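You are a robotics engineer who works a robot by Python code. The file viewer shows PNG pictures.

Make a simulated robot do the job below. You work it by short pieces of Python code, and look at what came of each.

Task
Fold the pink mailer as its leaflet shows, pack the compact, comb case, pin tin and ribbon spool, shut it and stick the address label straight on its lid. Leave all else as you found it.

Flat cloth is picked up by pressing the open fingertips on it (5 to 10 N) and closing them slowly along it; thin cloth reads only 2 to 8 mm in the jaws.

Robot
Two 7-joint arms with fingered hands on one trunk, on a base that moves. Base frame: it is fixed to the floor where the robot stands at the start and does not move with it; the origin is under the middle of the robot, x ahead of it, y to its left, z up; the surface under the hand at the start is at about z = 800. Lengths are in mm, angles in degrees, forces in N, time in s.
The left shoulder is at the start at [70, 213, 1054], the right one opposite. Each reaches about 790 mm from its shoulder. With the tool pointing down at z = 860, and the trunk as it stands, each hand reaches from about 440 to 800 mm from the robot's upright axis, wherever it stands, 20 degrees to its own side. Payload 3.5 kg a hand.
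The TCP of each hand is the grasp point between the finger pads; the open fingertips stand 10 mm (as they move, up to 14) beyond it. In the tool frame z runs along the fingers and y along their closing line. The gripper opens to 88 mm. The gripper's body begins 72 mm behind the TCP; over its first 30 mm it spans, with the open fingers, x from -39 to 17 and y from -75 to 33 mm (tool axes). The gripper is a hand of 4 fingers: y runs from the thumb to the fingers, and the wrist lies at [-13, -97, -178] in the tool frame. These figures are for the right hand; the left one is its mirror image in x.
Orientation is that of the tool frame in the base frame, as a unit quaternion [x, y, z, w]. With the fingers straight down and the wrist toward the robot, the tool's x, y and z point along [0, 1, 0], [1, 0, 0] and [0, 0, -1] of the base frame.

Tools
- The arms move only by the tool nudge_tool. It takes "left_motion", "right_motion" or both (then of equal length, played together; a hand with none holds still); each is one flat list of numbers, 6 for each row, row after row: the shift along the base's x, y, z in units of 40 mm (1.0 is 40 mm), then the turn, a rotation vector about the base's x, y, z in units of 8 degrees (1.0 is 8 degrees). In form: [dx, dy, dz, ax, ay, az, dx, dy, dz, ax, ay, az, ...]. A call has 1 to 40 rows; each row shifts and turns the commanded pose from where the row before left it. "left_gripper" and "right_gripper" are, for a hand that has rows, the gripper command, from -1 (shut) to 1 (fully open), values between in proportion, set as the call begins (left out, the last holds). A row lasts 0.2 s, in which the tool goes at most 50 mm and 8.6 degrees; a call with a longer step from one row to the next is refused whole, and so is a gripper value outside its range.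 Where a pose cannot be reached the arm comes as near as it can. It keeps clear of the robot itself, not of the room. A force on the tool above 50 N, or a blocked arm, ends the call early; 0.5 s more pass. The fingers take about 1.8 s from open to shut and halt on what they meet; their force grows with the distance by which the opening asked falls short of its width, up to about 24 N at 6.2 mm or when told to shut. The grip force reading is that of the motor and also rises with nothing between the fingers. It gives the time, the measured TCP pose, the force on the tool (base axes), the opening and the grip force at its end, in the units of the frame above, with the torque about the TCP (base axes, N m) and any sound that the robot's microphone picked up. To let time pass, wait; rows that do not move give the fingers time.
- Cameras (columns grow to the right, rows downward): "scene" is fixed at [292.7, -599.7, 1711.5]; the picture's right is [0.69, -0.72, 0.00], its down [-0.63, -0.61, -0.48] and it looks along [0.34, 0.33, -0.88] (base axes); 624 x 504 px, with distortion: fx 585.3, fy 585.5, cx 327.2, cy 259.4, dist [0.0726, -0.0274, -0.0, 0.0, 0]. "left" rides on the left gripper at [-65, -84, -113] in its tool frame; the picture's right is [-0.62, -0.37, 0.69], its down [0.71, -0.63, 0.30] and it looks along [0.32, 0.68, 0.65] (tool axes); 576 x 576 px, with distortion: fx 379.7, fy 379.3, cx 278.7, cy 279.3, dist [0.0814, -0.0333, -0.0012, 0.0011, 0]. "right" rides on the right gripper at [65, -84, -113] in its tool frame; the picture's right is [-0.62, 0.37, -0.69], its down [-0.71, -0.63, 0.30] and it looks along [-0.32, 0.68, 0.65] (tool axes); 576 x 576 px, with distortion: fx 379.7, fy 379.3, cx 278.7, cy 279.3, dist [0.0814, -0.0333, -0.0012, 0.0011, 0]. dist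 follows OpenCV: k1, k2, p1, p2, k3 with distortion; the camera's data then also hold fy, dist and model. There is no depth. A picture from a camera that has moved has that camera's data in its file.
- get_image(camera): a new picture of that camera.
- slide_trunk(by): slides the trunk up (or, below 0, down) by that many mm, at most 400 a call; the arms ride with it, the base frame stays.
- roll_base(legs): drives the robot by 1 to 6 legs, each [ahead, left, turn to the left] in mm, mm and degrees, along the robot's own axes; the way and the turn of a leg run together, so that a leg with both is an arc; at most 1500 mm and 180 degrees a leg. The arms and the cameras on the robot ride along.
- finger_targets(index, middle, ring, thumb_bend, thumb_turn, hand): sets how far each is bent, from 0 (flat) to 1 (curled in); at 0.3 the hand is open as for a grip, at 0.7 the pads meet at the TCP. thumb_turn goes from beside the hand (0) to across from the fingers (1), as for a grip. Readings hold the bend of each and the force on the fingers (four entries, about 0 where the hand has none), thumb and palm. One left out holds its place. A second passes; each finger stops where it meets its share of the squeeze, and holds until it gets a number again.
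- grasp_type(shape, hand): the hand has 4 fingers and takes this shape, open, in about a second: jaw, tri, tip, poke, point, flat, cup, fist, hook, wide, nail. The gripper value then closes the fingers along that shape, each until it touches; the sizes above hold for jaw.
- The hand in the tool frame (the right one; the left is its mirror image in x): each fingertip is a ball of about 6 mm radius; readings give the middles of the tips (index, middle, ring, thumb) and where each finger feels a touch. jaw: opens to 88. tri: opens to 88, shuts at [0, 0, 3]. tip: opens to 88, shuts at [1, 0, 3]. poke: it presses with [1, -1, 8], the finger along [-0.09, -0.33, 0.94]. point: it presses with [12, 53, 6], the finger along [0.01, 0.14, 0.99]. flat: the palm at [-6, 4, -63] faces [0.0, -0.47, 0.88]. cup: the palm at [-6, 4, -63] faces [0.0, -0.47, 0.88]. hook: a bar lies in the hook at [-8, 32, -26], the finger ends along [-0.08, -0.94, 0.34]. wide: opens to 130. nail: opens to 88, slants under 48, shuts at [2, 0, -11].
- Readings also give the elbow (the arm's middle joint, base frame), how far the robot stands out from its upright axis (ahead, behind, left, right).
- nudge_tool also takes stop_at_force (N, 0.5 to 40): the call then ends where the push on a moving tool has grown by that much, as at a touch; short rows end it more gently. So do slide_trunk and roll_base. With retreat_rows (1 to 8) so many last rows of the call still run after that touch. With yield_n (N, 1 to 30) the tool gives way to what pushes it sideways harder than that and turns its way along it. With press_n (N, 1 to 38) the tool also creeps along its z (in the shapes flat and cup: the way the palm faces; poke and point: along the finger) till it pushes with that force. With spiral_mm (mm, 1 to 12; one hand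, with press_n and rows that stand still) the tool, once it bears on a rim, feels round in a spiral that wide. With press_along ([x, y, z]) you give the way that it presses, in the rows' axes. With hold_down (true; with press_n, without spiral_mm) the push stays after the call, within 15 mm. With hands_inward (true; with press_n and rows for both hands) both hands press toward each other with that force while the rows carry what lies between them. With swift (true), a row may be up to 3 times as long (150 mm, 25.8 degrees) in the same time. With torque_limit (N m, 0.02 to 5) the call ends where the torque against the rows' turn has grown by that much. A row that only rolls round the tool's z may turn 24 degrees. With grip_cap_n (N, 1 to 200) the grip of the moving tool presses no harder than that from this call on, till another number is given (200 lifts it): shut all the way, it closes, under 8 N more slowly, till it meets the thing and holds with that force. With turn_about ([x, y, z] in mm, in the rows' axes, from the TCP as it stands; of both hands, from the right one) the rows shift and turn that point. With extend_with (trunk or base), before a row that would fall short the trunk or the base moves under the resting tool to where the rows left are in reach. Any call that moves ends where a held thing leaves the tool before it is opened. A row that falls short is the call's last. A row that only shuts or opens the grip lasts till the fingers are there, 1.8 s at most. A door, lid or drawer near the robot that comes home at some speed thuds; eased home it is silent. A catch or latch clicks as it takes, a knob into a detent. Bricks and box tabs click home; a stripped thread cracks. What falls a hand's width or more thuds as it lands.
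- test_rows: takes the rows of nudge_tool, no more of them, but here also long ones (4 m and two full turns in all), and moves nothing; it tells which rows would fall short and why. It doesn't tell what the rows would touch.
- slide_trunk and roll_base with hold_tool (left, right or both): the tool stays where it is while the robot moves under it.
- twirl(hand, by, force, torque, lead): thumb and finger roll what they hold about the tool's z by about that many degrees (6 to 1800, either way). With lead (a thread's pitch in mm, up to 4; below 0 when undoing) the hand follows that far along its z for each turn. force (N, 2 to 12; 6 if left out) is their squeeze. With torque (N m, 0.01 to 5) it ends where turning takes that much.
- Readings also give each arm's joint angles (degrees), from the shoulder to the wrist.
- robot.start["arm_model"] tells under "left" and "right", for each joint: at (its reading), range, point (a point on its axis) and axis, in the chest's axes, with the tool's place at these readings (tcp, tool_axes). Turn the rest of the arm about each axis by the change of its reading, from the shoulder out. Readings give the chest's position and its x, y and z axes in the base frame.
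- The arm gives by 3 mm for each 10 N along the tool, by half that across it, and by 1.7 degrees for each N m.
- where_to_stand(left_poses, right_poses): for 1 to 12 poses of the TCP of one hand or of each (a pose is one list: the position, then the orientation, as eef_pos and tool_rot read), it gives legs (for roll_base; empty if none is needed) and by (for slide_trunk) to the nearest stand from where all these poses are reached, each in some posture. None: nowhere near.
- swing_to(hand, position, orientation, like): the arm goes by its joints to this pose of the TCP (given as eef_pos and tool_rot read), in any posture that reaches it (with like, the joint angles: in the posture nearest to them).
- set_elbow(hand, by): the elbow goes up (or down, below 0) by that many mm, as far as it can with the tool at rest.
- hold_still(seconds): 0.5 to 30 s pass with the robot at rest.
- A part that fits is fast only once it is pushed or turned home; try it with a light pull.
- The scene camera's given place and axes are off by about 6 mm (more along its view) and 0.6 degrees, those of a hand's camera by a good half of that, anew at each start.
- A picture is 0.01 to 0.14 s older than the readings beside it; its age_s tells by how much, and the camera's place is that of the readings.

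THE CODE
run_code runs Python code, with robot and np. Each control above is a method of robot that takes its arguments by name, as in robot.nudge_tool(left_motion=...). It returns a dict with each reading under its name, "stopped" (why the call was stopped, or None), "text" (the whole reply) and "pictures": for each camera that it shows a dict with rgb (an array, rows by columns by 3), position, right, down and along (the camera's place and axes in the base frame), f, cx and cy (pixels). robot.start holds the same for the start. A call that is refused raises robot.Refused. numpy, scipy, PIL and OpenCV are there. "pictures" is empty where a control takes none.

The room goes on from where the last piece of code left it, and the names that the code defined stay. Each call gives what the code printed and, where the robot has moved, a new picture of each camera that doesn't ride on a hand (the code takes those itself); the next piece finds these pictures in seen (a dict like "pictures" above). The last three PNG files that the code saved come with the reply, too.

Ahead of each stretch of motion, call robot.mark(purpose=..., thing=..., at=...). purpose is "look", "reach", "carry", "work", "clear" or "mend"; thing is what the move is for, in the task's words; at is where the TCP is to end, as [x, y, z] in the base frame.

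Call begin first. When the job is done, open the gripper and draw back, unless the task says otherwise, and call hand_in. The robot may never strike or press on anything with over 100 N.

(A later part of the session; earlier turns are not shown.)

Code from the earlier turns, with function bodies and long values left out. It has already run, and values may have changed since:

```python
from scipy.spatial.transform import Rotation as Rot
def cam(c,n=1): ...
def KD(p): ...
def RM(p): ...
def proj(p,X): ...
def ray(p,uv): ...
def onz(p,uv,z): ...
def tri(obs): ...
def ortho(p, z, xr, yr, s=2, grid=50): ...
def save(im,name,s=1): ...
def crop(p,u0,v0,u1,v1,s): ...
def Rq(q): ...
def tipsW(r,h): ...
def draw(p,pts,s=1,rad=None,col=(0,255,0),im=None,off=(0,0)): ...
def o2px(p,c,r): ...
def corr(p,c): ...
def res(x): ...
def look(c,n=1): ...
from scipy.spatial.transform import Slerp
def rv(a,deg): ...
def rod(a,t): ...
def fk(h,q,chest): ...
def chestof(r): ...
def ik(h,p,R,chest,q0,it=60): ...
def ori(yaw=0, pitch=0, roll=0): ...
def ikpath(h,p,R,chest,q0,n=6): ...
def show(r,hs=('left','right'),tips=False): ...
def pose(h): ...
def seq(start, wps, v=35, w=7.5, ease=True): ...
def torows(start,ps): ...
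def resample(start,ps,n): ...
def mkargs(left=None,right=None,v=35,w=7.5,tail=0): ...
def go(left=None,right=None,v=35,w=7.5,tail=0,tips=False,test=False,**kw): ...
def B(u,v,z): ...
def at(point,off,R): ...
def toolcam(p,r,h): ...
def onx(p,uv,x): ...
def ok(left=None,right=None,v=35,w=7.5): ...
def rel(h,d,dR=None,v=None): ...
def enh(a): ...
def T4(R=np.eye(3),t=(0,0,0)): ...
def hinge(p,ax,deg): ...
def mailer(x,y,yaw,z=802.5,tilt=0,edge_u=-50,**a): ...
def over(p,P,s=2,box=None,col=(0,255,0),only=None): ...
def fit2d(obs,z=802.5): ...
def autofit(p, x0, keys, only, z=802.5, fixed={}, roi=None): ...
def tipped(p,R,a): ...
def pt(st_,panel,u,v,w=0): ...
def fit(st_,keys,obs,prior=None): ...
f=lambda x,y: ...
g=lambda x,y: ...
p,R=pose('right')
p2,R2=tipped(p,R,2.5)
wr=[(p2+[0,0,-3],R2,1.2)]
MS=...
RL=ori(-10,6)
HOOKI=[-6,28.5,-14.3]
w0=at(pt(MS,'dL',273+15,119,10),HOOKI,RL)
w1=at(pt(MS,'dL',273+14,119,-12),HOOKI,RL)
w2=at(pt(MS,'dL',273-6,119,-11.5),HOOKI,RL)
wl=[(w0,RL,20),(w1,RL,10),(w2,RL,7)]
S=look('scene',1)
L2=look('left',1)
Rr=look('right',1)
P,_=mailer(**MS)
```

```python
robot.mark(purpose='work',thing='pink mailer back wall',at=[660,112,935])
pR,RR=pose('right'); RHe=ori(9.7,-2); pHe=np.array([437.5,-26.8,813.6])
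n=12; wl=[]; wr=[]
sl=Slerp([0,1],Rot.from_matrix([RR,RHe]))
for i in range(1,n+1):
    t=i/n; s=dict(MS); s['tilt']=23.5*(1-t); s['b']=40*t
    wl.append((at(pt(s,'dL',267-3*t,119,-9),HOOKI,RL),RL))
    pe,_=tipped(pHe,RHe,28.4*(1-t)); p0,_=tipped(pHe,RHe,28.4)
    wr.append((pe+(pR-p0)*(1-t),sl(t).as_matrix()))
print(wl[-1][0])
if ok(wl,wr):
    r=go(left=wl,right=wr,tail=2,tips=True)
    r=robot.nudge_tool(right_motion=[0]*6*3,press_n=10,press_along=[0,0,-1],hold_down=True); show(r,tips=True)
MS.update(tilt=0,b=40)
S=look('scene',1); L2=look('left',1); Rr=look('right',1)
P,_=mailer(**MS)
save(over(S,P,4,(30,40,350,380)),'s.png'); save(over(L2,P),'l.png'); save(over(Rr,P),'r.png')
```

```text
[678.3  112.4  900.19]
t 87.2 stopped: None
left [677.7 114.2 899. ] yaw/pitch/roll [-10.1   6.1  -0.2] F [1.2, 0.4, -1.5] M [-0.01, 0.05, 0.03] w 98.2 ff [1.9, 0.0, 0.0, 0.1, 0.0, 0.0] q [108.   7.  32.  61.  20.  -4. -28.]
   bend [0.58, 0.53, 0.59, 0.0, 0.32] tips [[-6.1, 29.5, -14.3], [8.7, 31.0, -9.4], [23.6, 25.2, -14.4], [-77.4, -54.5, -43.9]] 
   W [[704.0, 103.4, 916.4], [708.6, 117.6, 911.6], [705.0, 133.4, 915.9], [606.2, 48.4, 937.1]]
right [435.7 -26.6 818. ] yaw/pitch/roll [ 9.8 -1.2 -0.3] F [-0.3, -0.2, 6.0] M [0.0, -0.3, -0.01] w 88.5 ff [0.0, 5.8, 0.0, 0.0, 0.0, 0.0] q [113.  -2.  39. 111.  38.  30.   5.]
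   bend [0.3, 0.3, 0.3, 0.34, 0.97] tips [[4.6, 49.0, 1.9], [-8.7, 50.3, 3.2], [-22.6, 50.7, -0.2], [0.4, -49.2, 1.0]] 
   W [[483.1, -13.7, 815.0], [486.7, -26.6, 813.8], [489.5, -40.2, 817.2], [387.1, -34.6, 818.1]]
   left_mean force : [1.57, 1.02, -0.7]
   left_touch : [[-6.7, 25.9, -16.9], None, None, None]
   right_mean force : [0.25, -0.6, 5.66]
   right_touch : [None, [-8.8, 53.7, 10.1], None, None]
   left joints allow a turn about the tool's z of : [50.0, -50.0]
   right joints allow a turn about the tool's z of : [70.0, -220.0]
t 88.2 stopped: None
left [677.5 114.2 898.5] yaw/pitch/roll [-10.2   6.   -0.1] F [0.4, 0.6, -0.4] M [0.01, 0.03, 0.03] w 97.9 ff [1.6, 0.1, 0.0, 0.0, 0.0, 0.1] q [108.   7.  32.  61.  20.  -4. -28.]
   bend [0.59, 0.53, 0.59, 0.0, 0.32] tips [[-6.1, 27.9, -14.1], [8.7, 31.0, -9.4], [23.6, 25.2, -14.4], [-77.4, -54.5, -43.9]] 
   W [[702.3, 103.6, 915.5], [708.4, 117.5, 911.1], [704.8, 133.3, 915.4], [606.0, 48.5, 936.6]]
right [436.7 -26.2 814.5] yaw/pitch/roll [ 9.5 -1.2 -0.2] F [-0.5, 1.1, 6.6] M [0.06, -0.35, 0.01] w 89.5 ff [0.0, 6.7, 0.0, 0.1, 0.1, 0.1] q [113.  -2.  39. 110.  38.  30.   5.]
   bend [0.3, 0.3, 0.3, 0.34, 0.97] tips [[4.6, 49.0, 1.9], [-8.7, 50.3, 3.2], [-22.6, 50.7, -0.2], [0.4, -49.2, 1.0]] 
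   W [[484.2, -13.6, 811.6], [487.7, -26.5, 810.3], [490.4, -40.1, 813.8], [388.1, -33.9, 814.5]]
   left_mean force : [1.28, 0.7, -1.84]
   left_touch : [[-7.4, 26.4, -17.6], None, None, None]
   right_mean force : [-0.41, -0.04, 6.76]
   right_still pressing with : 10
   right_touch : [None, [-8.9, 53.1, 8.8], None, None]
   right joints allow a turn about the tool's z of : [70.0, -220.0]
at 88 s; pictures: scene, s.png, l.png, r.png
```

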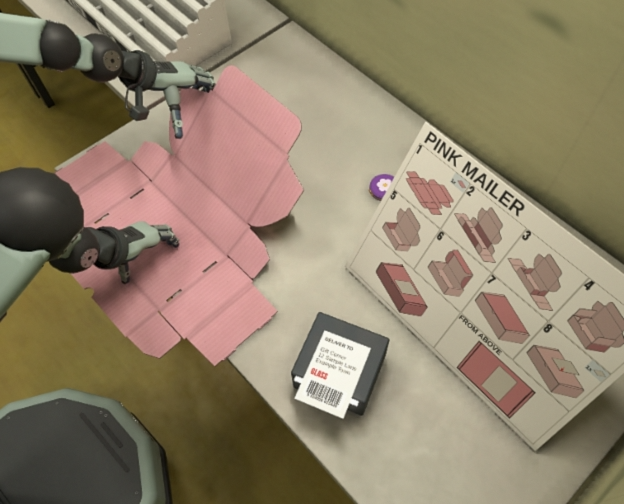

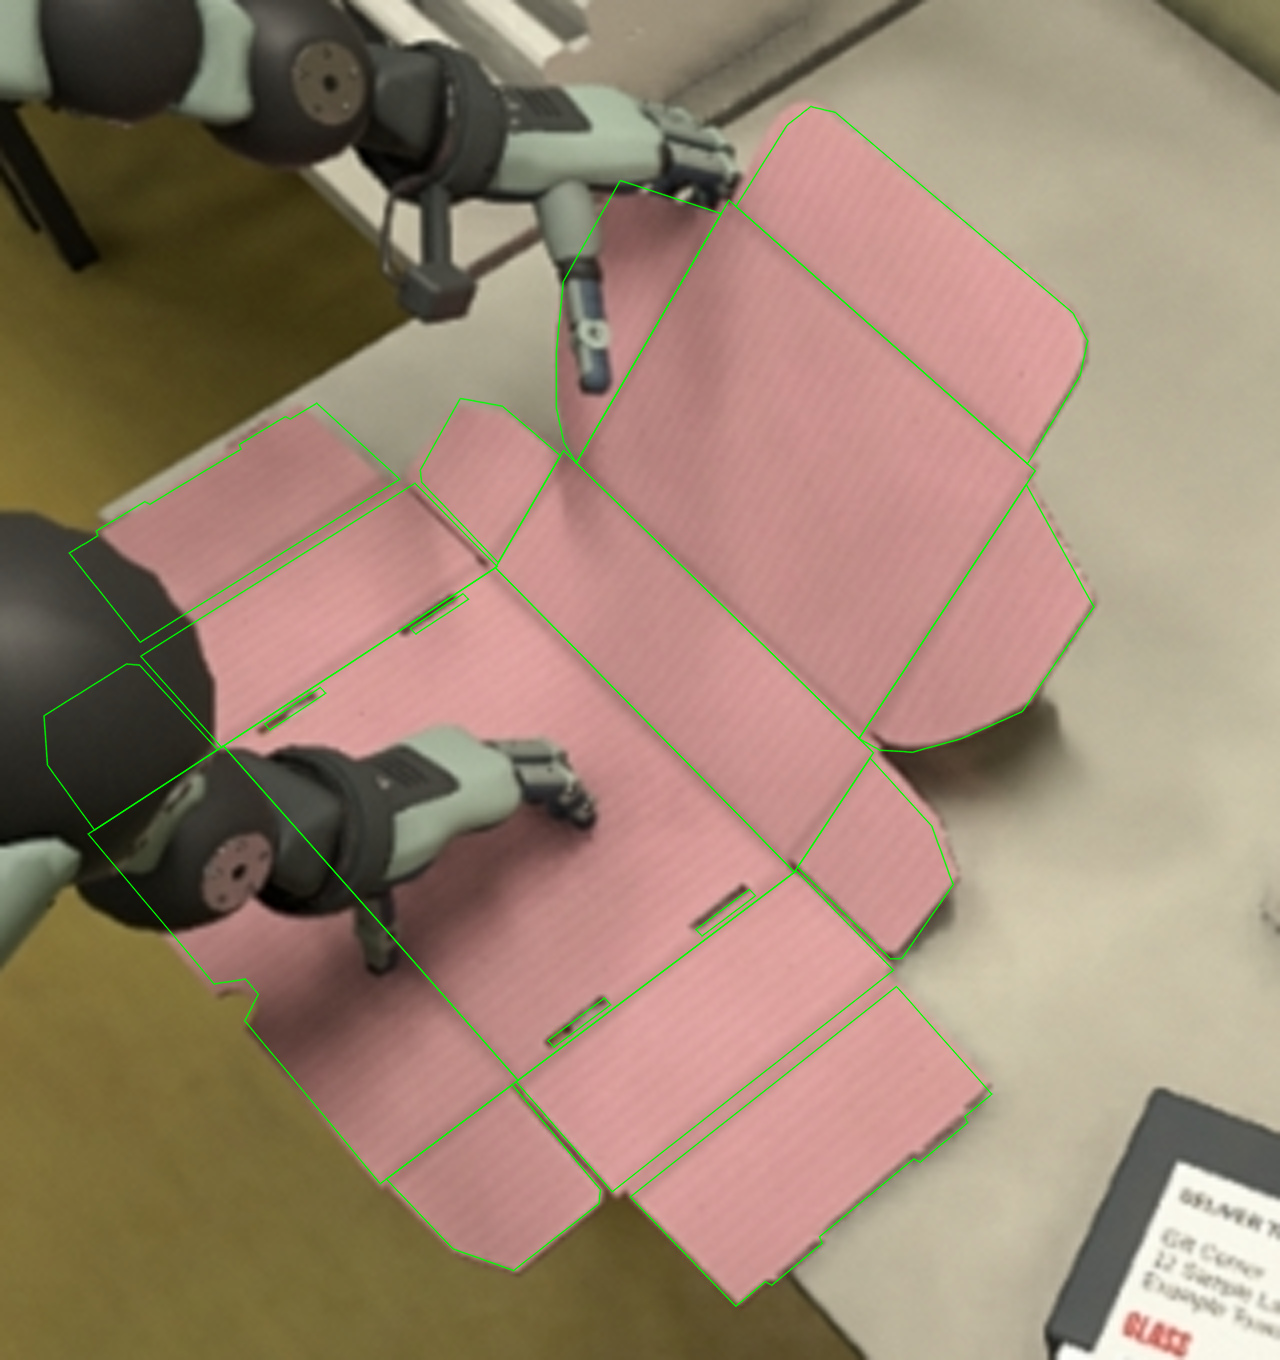

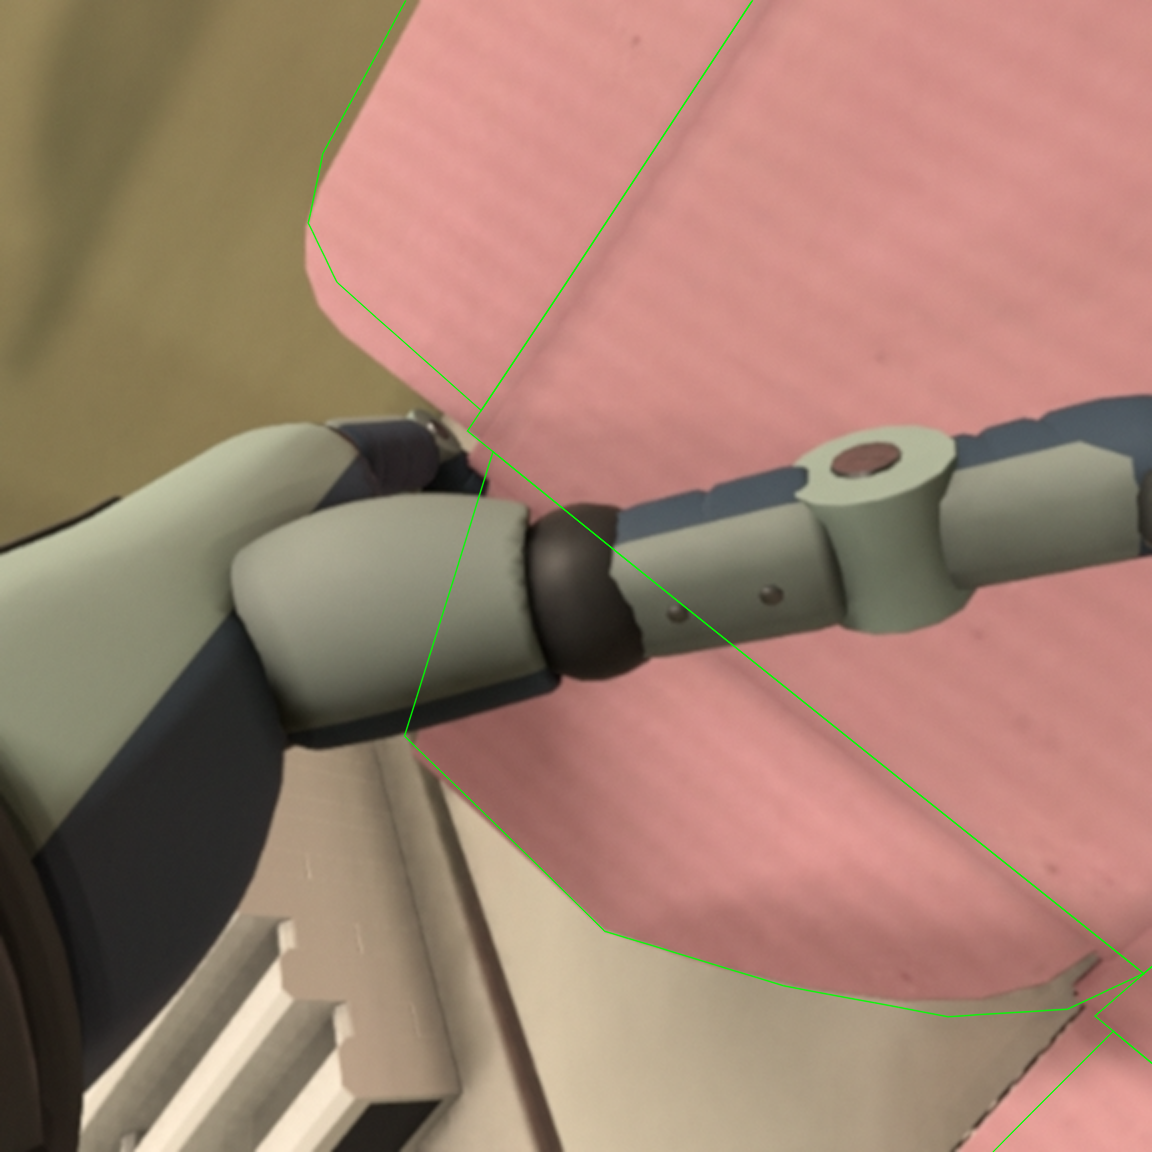

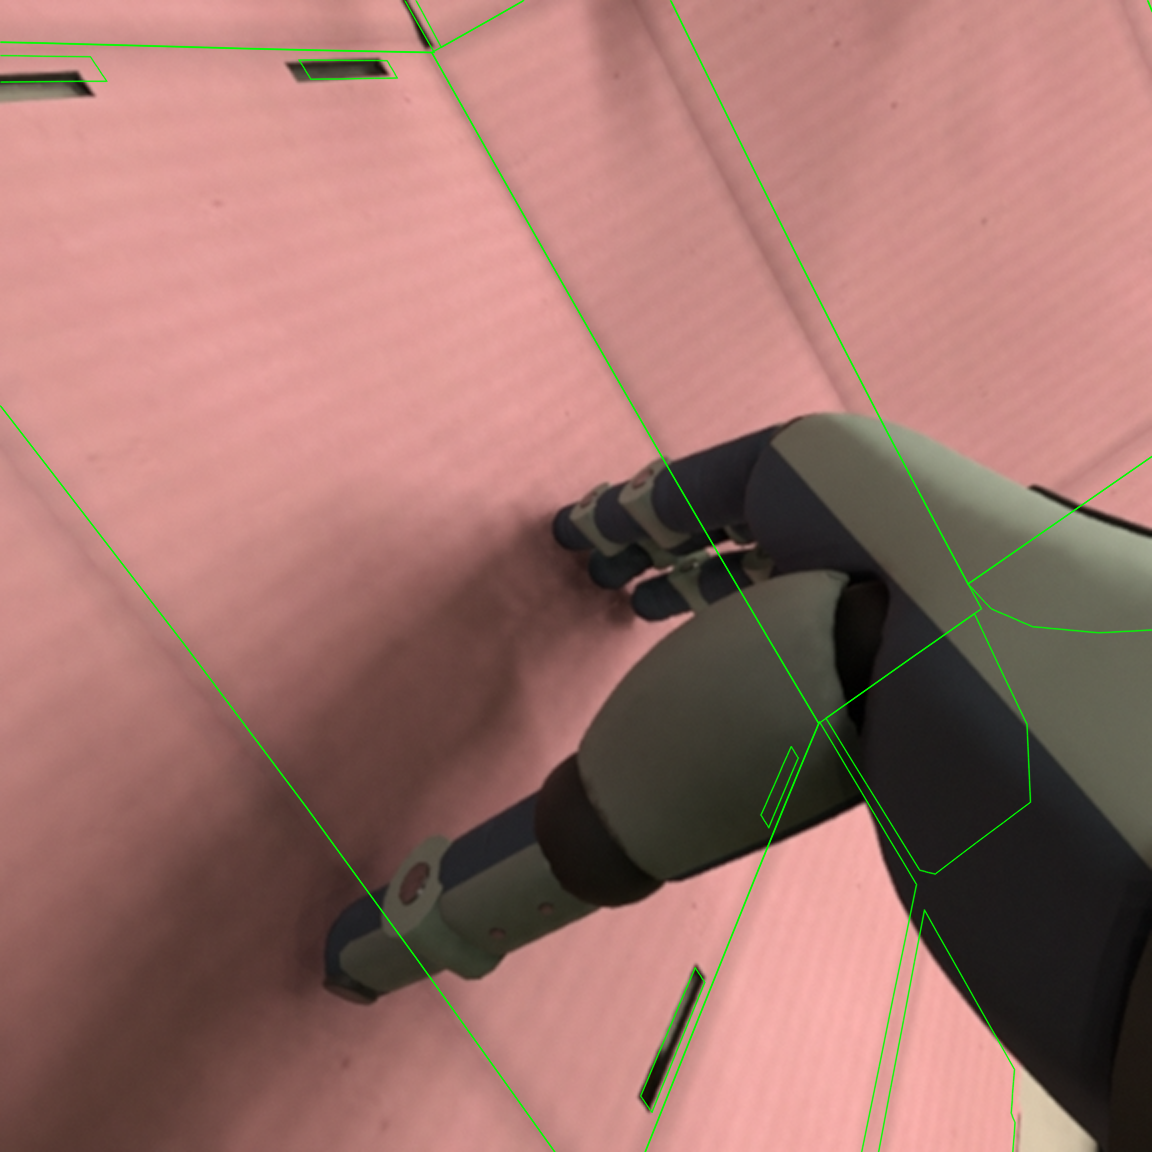

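```python
r=robot.nudge_tool(right_motion=[0]*6*4,press_n=16,press_along=[0,0,-1],hold_down=True); show(r,tips=True)
S=look('scene',1); L2=look('left',1); Rr=look('right',1)
MS.update(b=34,lid=8,x=471); P,_=mailer(**MS)
save(over(S,P,4,(30,40,350,380)),'s.png'); save(over(L2,P),'l.png'); save(over(Rr,P),'r.png')
```

```text
t 89.2 stopped: None
left [676.2 113.6 899.5] yaw/pitch/roll [-10.2   6.   -0.1] F [0.3, 0.4, -1.4] M [-0.01, 0.08, 0.02] w 97.9 ff [1.6, 0.1, 0.1, 0.0, 0.1, 0.1] q [108.   7.  32.  60.  20.  -4. -28.]
   bend [0.59, 0.53, 0.59, 0.0, 0.32] tips [[-7.0, 28.1, -14.8], [8.7, 31.0, -9.4], [23.6, 25.2, -14.4], [-77.4, -54.5, -43.9]] 
   W [[700.9, 102.1, 917.2], [707.1, 116.9, 912.1], [703.5, 132.7, 916.4], [604.7, 47.9, 937.6]]
right [436.7 -27.6 811.8] yaw/pitch/roll [ 9.5 -0.3 -0.1] F [-1.7, -0.8, 14.4] M [0.04, -0.73, -0.02] w 88.0 ff [0.0, 14.2, 0.0, 0.0, 0.0, 0.0] q [112.  -2.  38. 110.  38.  31.   5.]
   bend [0.3, 0.31, 0.3, 0.34, 0.97] tips [[4.6, 49.0, 1.9], [-8.8, 49.5, 3.3], [-22.6, 50.7, -0.2], [0.4, -49.2, 1.0]] 
   W [[484.3, -15.0, 809.6], [487.0, -28.1, 808.2], [490.4, -41.5, 811.8], [388.1, -35.3, 811.1]]
   left_mean force : [0.94, 0.4, -1.75]
   left_touch : [[-7.4, 25.5, -17.6], None, None, None]
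   right_mean force : [-0.79, -0.17, 10.93]
   right_still pressing with : 16
   right_touch : [None, [-7.9, 52.1, 8.7], None, None]
   right joints allow a turn about the tool's z of : [70.0, -220.0]
at 89 s; pictures: scene, s.png, l.png, r.png
```

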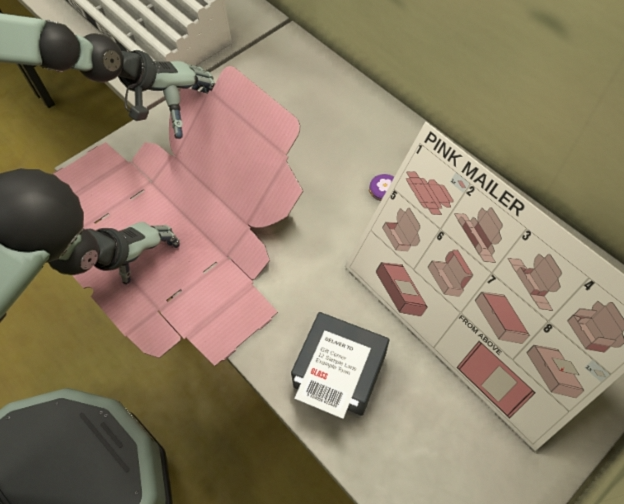

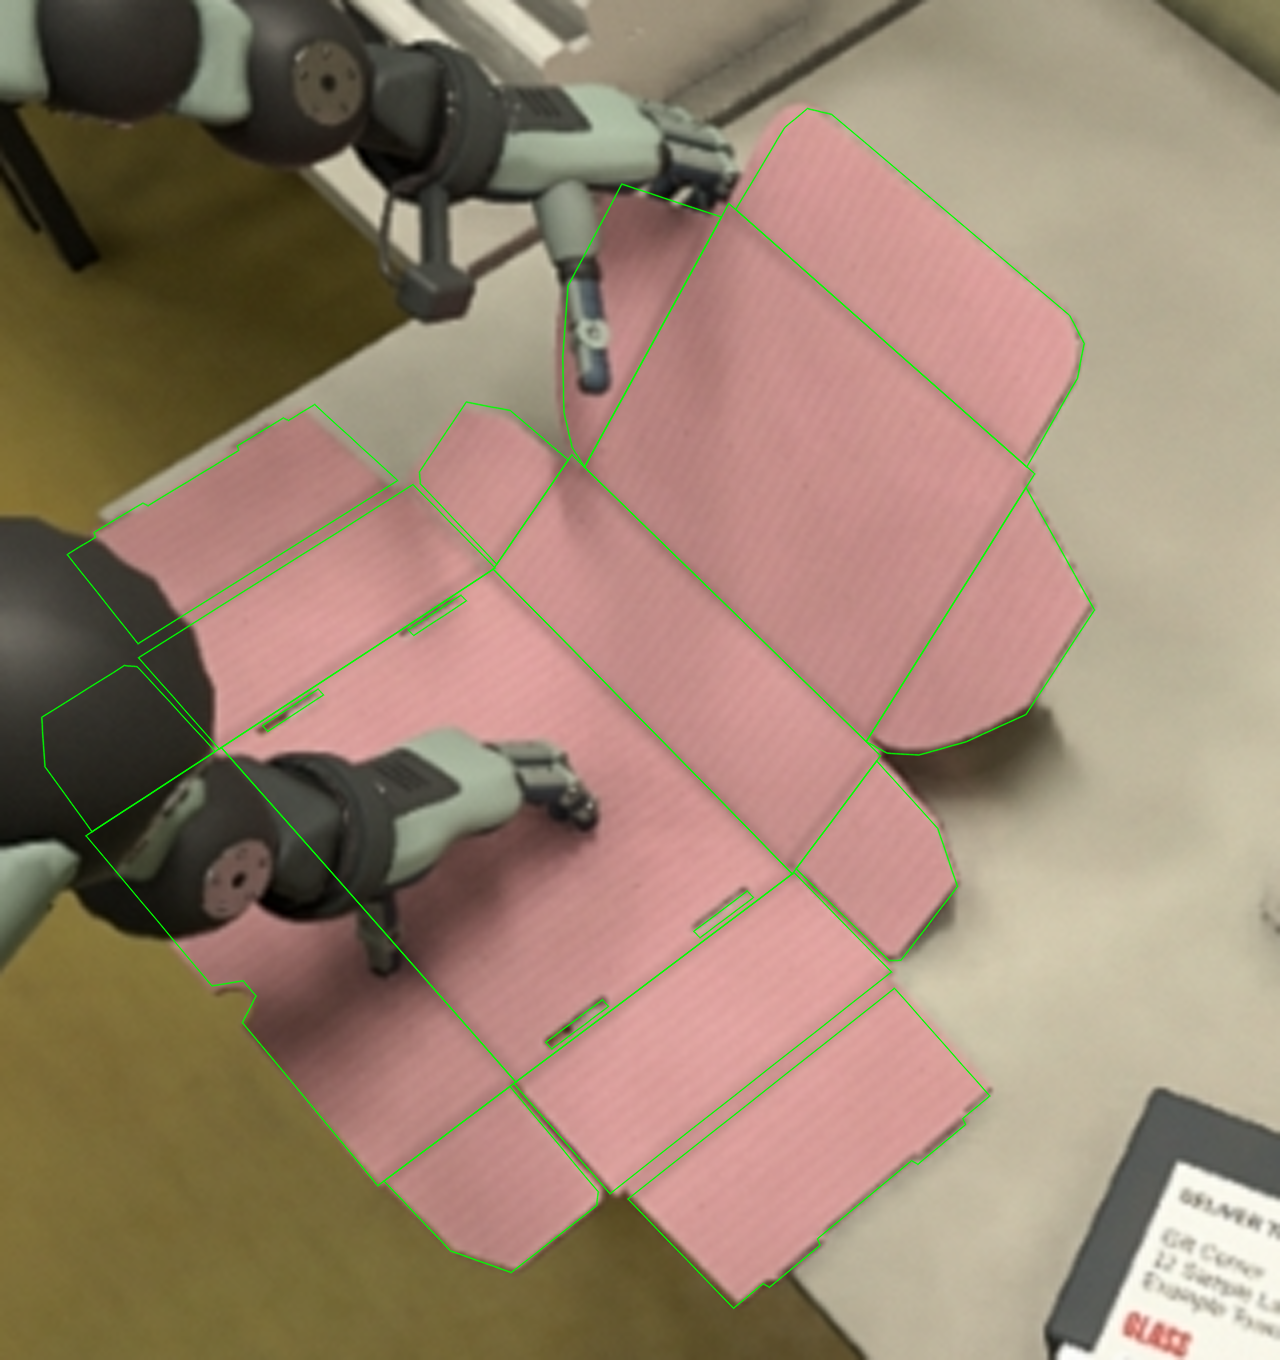

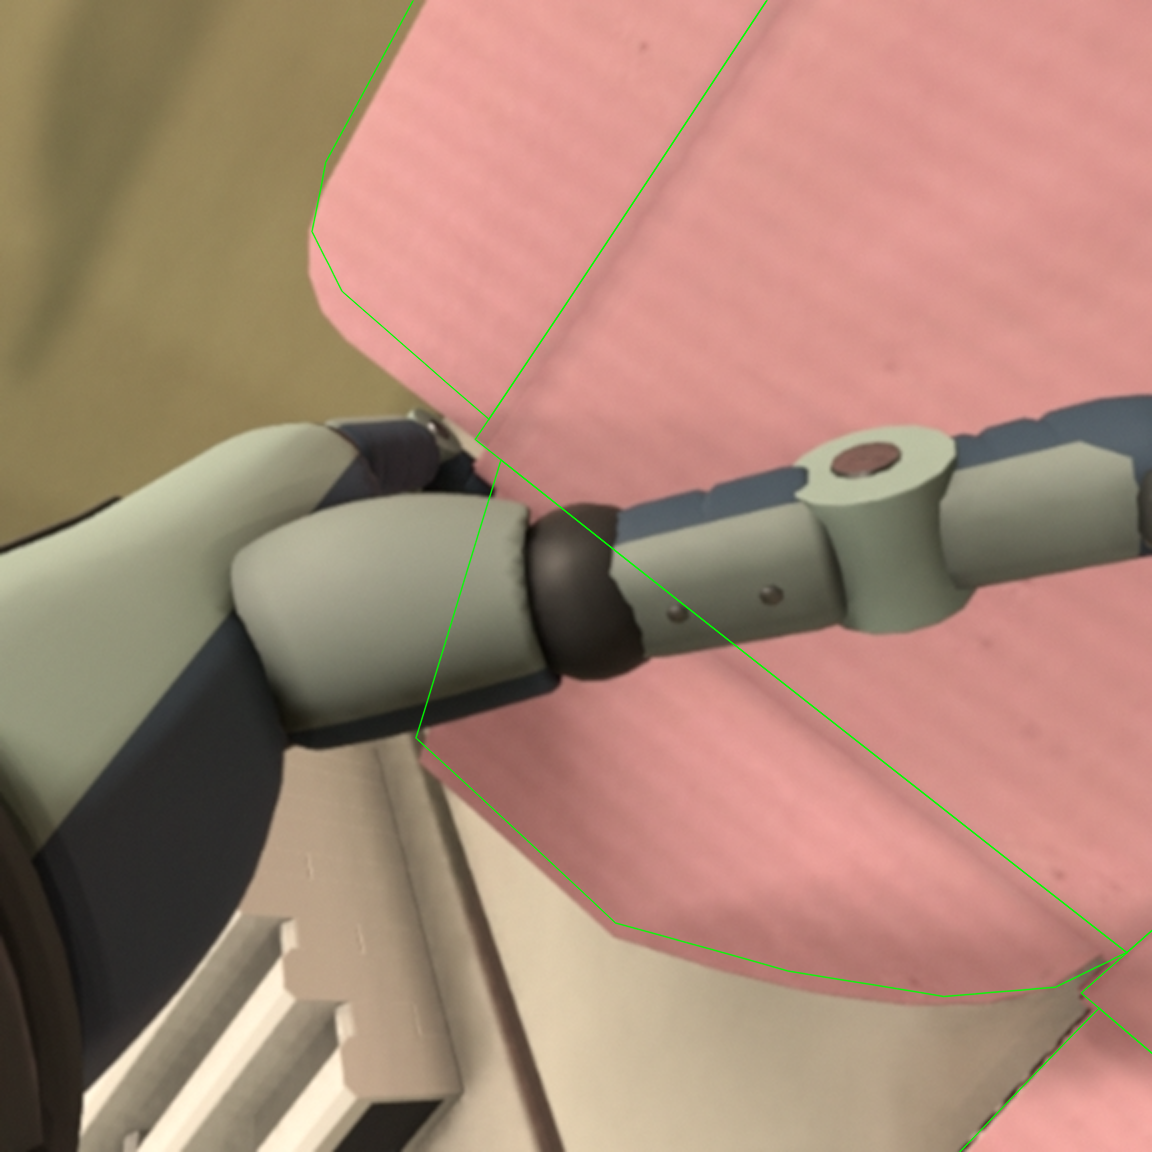

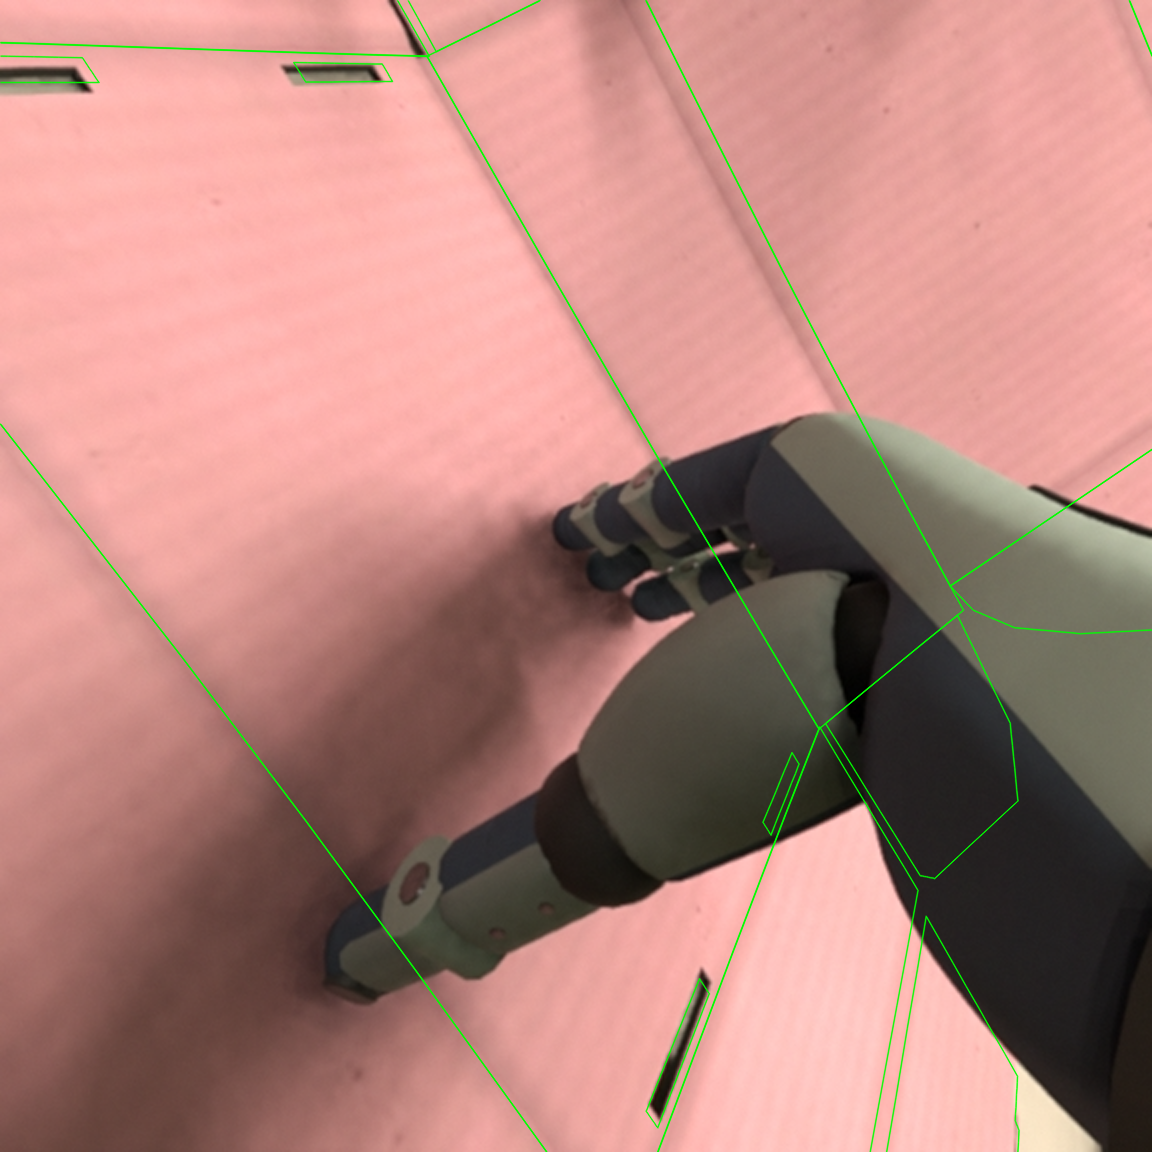

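```python
MS.update(x=470.5,y=-5.2)
def hookpose(a,rad,pi,v=120):
    s=dict(MS); s.update(b=a,lid=0); R=ori(-10,pi); return (at(pt(s,'dL',74+rad,v,-9),HOOKI,R),R)
wl=[hookpose(a,np.interp(a,[40,65,100],[190,185,181]),np.interp(a,[40,100],[6,10])) for a in np.linspace(44,100,13)]
robot.mark(purpose='work',thing='pink mailer back wall',at=list(wl[-1][0]))
if ok(wl): r=go(left=wl,tail=2,tips=True)
S=look('scene',1); L2=look('left',1); Rr=look('right',1)
MS.update(b=88,lid=18); P,_=mailer(**MS)
save(over(S,P,4,(30,40,350,380)),'s.png'); save(over(L2,P),'l.png'); save(over(Rr,P),'r.png')
```

```text
t 92.5 stopped: None
left [505.2 122.6 965.7] yaw/pitch/roll [-10.    9.9  -0.1] F [1.2, 0.4, -0.4] M [0.03, 0.02, 0.02] w 98.1 ff [1.2, 0.0, 0.0, 0.0, 0.1, 0.0] q [135.  22.  34. 118.  30.  24. -16.]
   bend [0.58, 0.53, 0.59, 0.0, 0.32] tips [[-7.3, 29.3, -14.5], [8.7, 31.0, -9.4], [23.6, 25.2, -14.4], [-77.4, -54.5, -43.9]] 
   W [[529.9, 110.9, 985.1], [535.2, 126.2, 980.3], [531.3, 142.0, 984.2], [431.4, 57.1, 999.7]]
right [436.4 -27.5 812.1] yaw/pitch/roll [ 9.4 -0.  -0.2] F [-3.5, -0.6, 16.6] M [-0.02, -0.84, -0.01] w 88.7 ff [0.1, 16.2, 0.0, 0.1, 0.0, 0.1] q [112.  -2.  38. 110.  38.  31.   5.]
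   bend [0.3, 0.3, 0.3, 0.34, 0.97] tips [[4.6, 49.0, 1.9], [-9.2, 50.5, 4.0], [-22.6, 50.7, -0.2], [0.4, -49.2, 1.0]] 
   W [[484.0, -15.0, 810.2], [487.7, -28.3, 808.1], [490.1, -41.5, 812.4], [387.8, -35.1, 811.1]]
   left_mean force : [1.05, -0.92, 0.59]
   left_touch : [[-7.2, 24.1, -14.2], None, None, None]
   right_mean force : [-3.61, -0.96, 16.06]
   right_still pressing with : 16
   right_touch : [None, [-8.2, 52.0, 10.0], None, None]
   left joints allow a turn about the tool's z of : [200.0, -120.0]
at 93 s; pictures: scene, s.png, l.png, r.png
```

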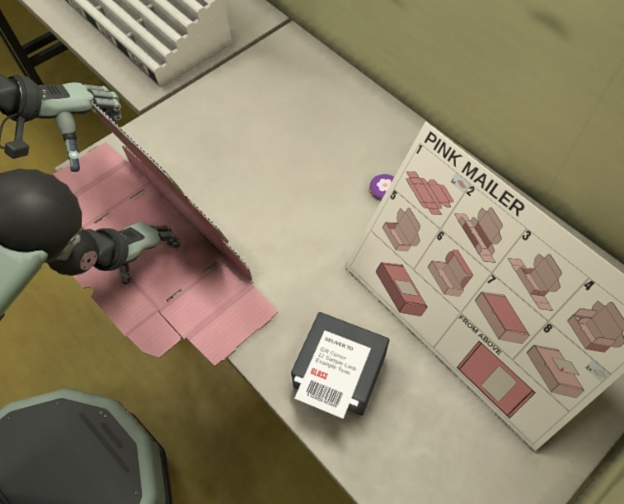

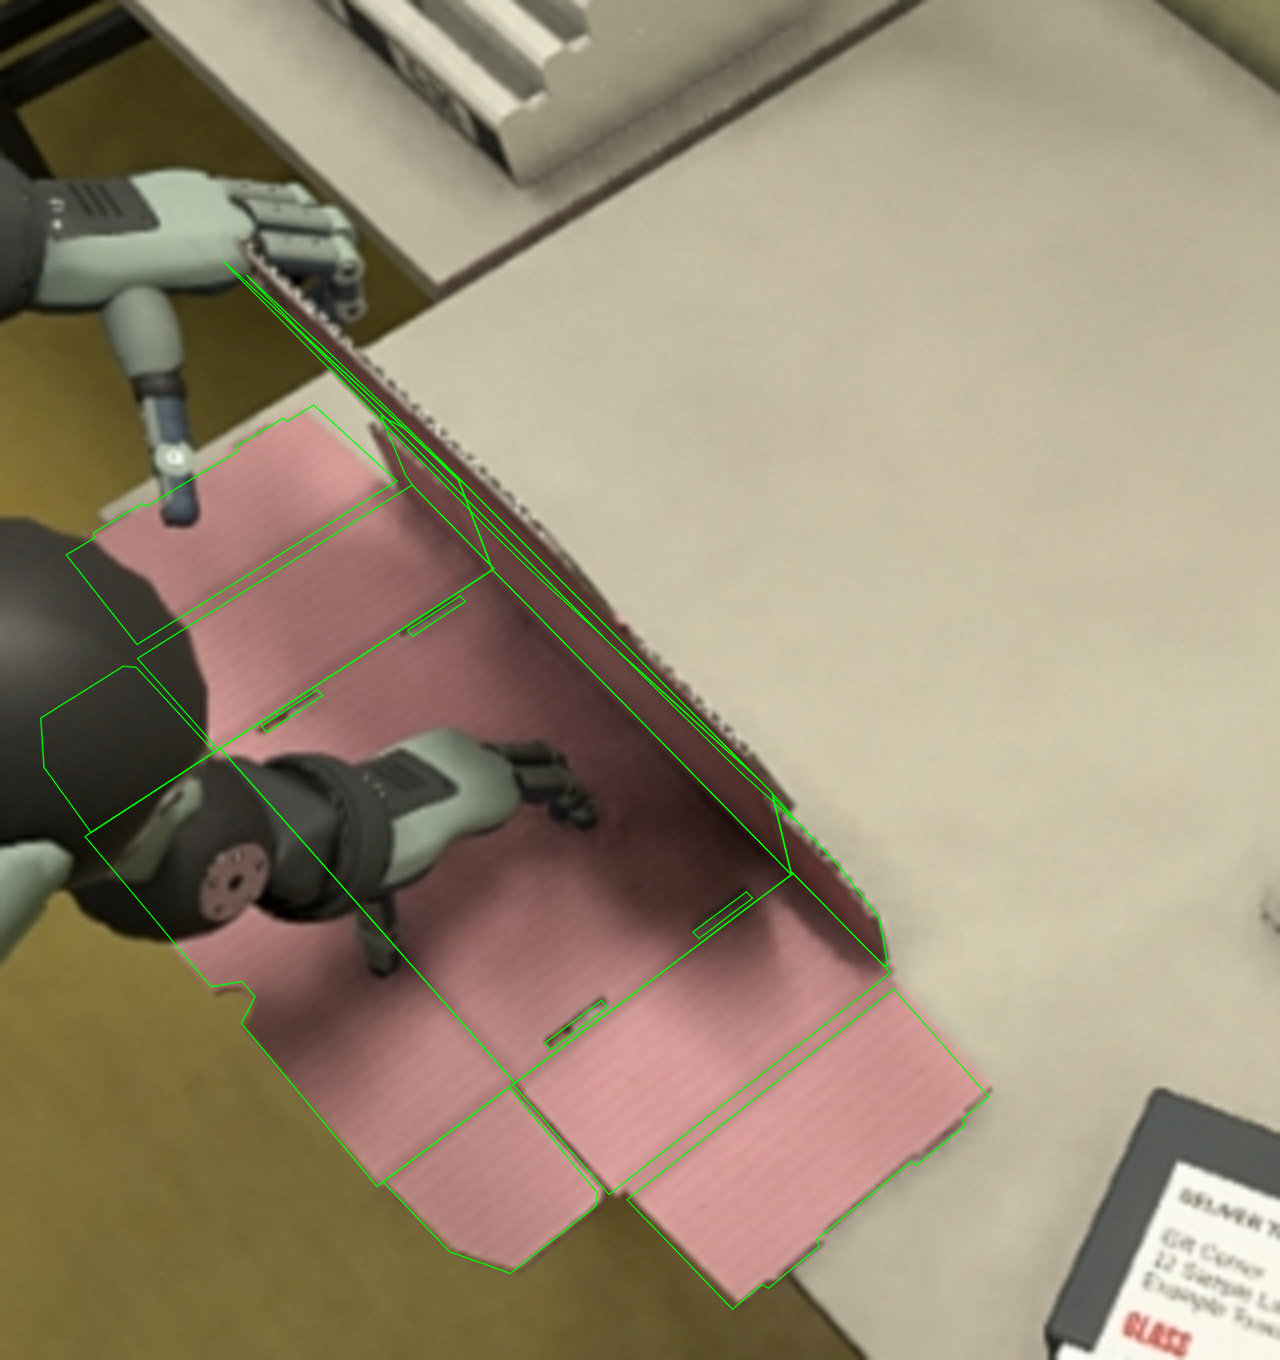

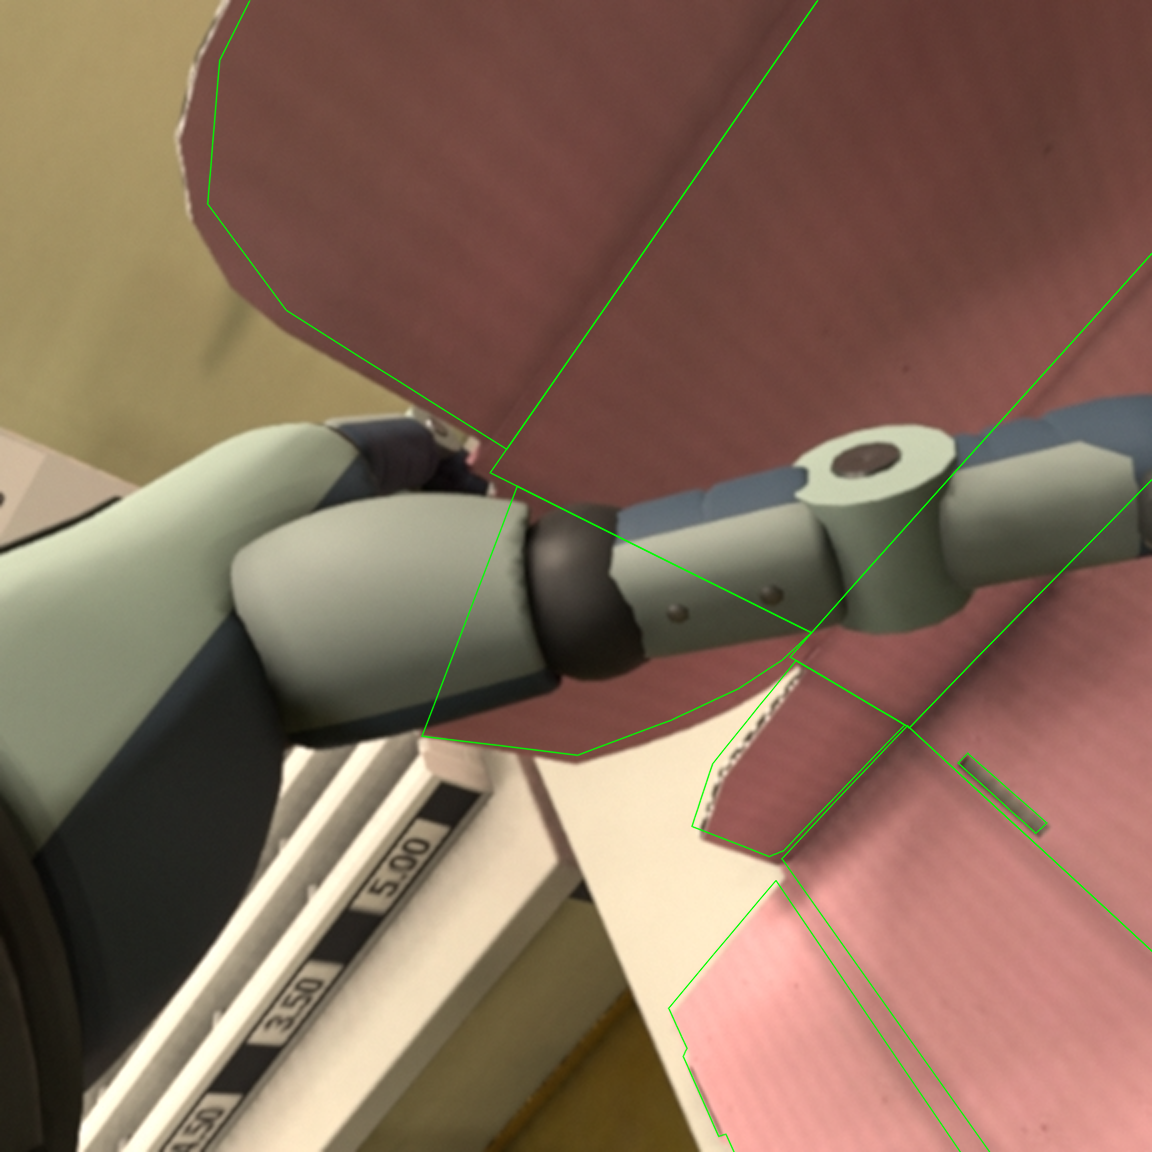

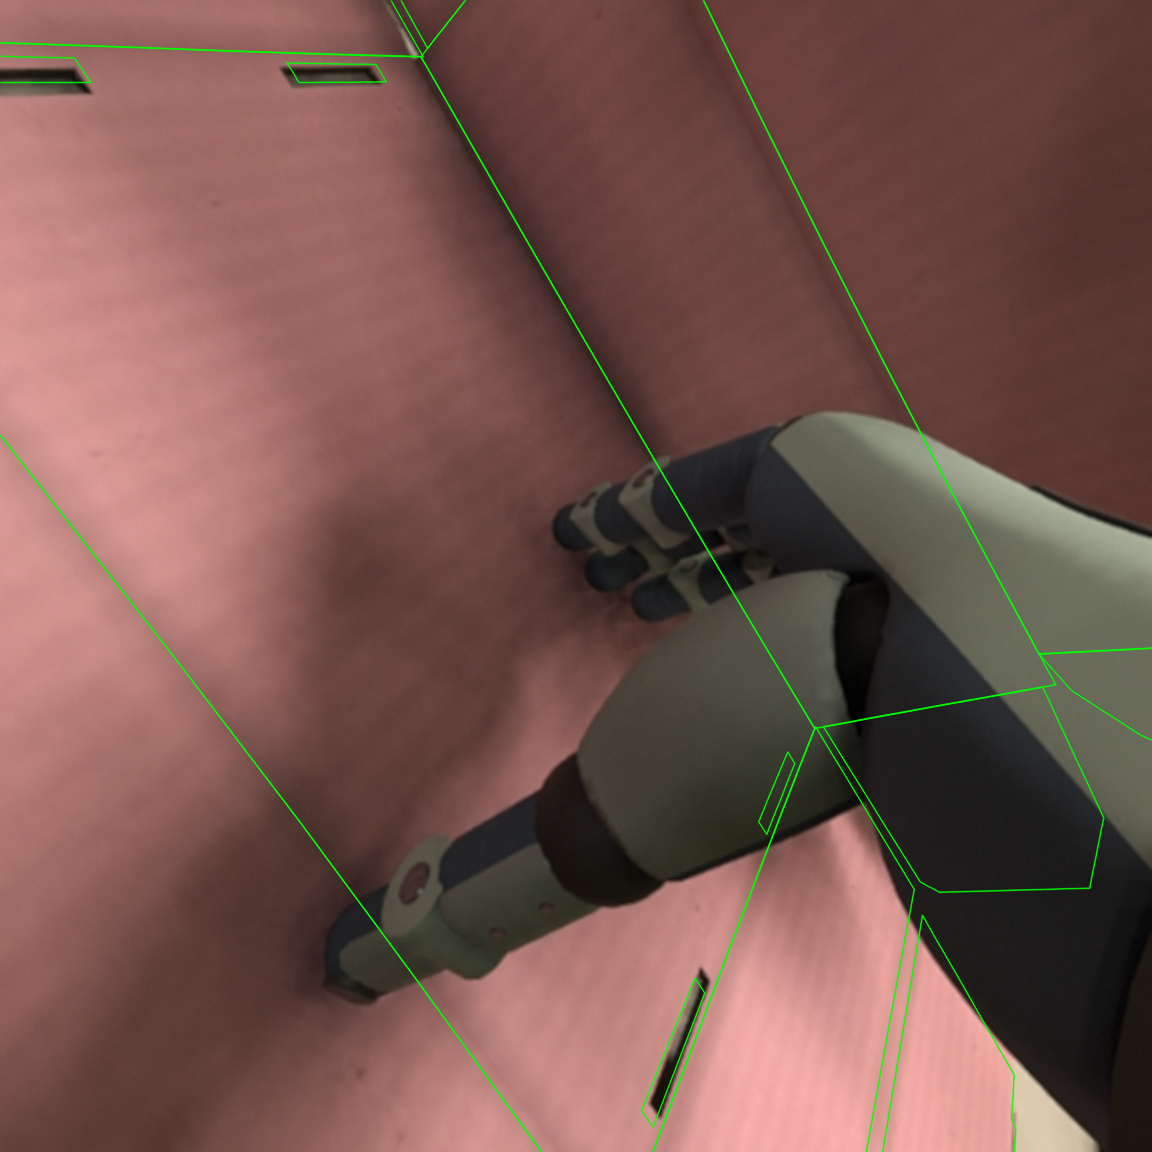

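```python
wl=[hookpose(a,182,np.interp(a,[100,118],[10,14])) for a in (104,108,112,115,117,118)]
if ok(wl): r=go(left=wl,tail=2,tips=True)
L3=look('left',1); S3=look('scene',1)
wl=[hookpose(a,184,np.interp(a,[85,118],[8,14])) for a in (114,108,102,96,90,86,84)]
if ok(wl): r=go(left=wl,tail=1,tips=True)
S=look('scene',1); L2=look('left',1); Rr=look('right',1)
P,_=mailer(**dict(MS,b=110,lid=11)); save(over(L3,P),'r.png')
MS.update(b=90,lid=0); P,_=mailer(**MS)
save(over(S,P,4,(30,40,350,380)),'s.png'); save(over(L2,P),'l.png')
```

```text
t 95.2 stopped: None
left [452.6 125.4 944.5] yaw/pitch/roll [-9.9 14.   0.2] F [0.4, -0.6, 0.4] M [-0.02, 0.0, 0.01] w 98.0 ff [1.1, 0.0, 0.1, 0.1, 0.1, 0.0] q [134.  22.  32. 132.  31.  41.  -8.]
   bend [0.59, 0.53, 0.59, 0.0, 0.32] tips [[-7.3, 29.3, -14.5], [8.7, 31.0, -9.4], [23.6, 25.2, -14.4], [-77.4, -54.5, -43.9]] 
   W [[475.9, 113.8, 965.6], [481.5, 129.1, 961.2], [477.3, 144.9, 964.7], [376.7, 60.0, 973.6]]
right [436.8 -27.6 811.7] yaw/pitch/roll [ 9.4 -0.  -0.3] F [-3.1, -1.2, 16.2] M [-0.05, -0.81, -0.1] w 88.3 ff [0.1, 16.2, 0.0, 0.0, 0.0, 0.0] q [112.  -2.  38. 110.  38.  31.   5.]
   bend [0.3, 0.3, 0.3, 0.34, 0.97] tips [[4.6, 49.0, 1.9], [-9.6, 50.2, 3.4], [-22.6, 50.7, -0.2], [0.4, -49.2, 1.0]] 
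   W [[484.4, -15.1, 809.8], [487.9, -28.9, 808.3], [490.5, -41.6, 812.0], [388.2, -35.3, 810.7]]
   left_mean force : [0.88, 0.02, 0.85]
   left_touch : [[-9.1, 25.4, -9.9], None, None, None]
   right_mean force : [-3.47, -1.61, 16.26]
   right_still pressing with : 16
   right_touch : [None, [-7.7, 51.3, 9.0], None, None]
   left joints allow a turn about the tool's z of : [190.0, 0.0]
t 97.0 stopped: None
left [553.9 119.3 967.2] yaw/pitch/roll [-10.    8.4   0.2] F [-0.2, 1.0, -0.6] M [-0.03, 0.01, -0.04] w 97.5 ff [0.2, 0.1, 0.1, 0.0, 0.0, 0.0] q [131.  19.  35. 105.  28.  15. -20.]
   bend [0.59, 0.53, 0.59, 0.0, 0.32] tips [[-7.0, 29.0, -14.1], [8.7, 31.0, -9.4], [23.6, 25.2, -14.4], [-77.4, -54.5, -43.9]] 
   W [[578.9, 107.7, 985.4], [584.3, 122.7, 981.0], [580.5, 138.5, 985.2], [481.1, 53.4, 1002.5]]
right [436.6 -27.4 811.7] yaw/pitch/roll [ 9.4 -0.  -0.2] F [-3.5, -1.0, 15.8] M [-0.04, -0.82, -0.04] w 88.4 ff [0.0, 16.0, 0.0, 0.1, 0.1, 0.1] q [112.  -2.  38. 110.  38.  31.   5.]
   bend [0.3, 0.3, 0.3, 0.34, 0.97] tips [[4.6, 49.0, 1.9], [-9.6, 50.2, 3.4], [-22.6, 50.7, -0.2], [0.4, -49.2, 1.0]] 
   W [[484.2, -14.9, 809.8], [487.7, -28.7, 808.3], [490.3, -41.4, 812.0], [388.0, -35.0, 810.7]]
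   right_still pressing with : 16
   right_touch : [None, [-8.2, 51.5, 9.4], None, None]
   left joints allow a turn about the tool's z of : [150.0, -100.0]
at 97 s; pictures: scene, r.png, s.png, l.png
```

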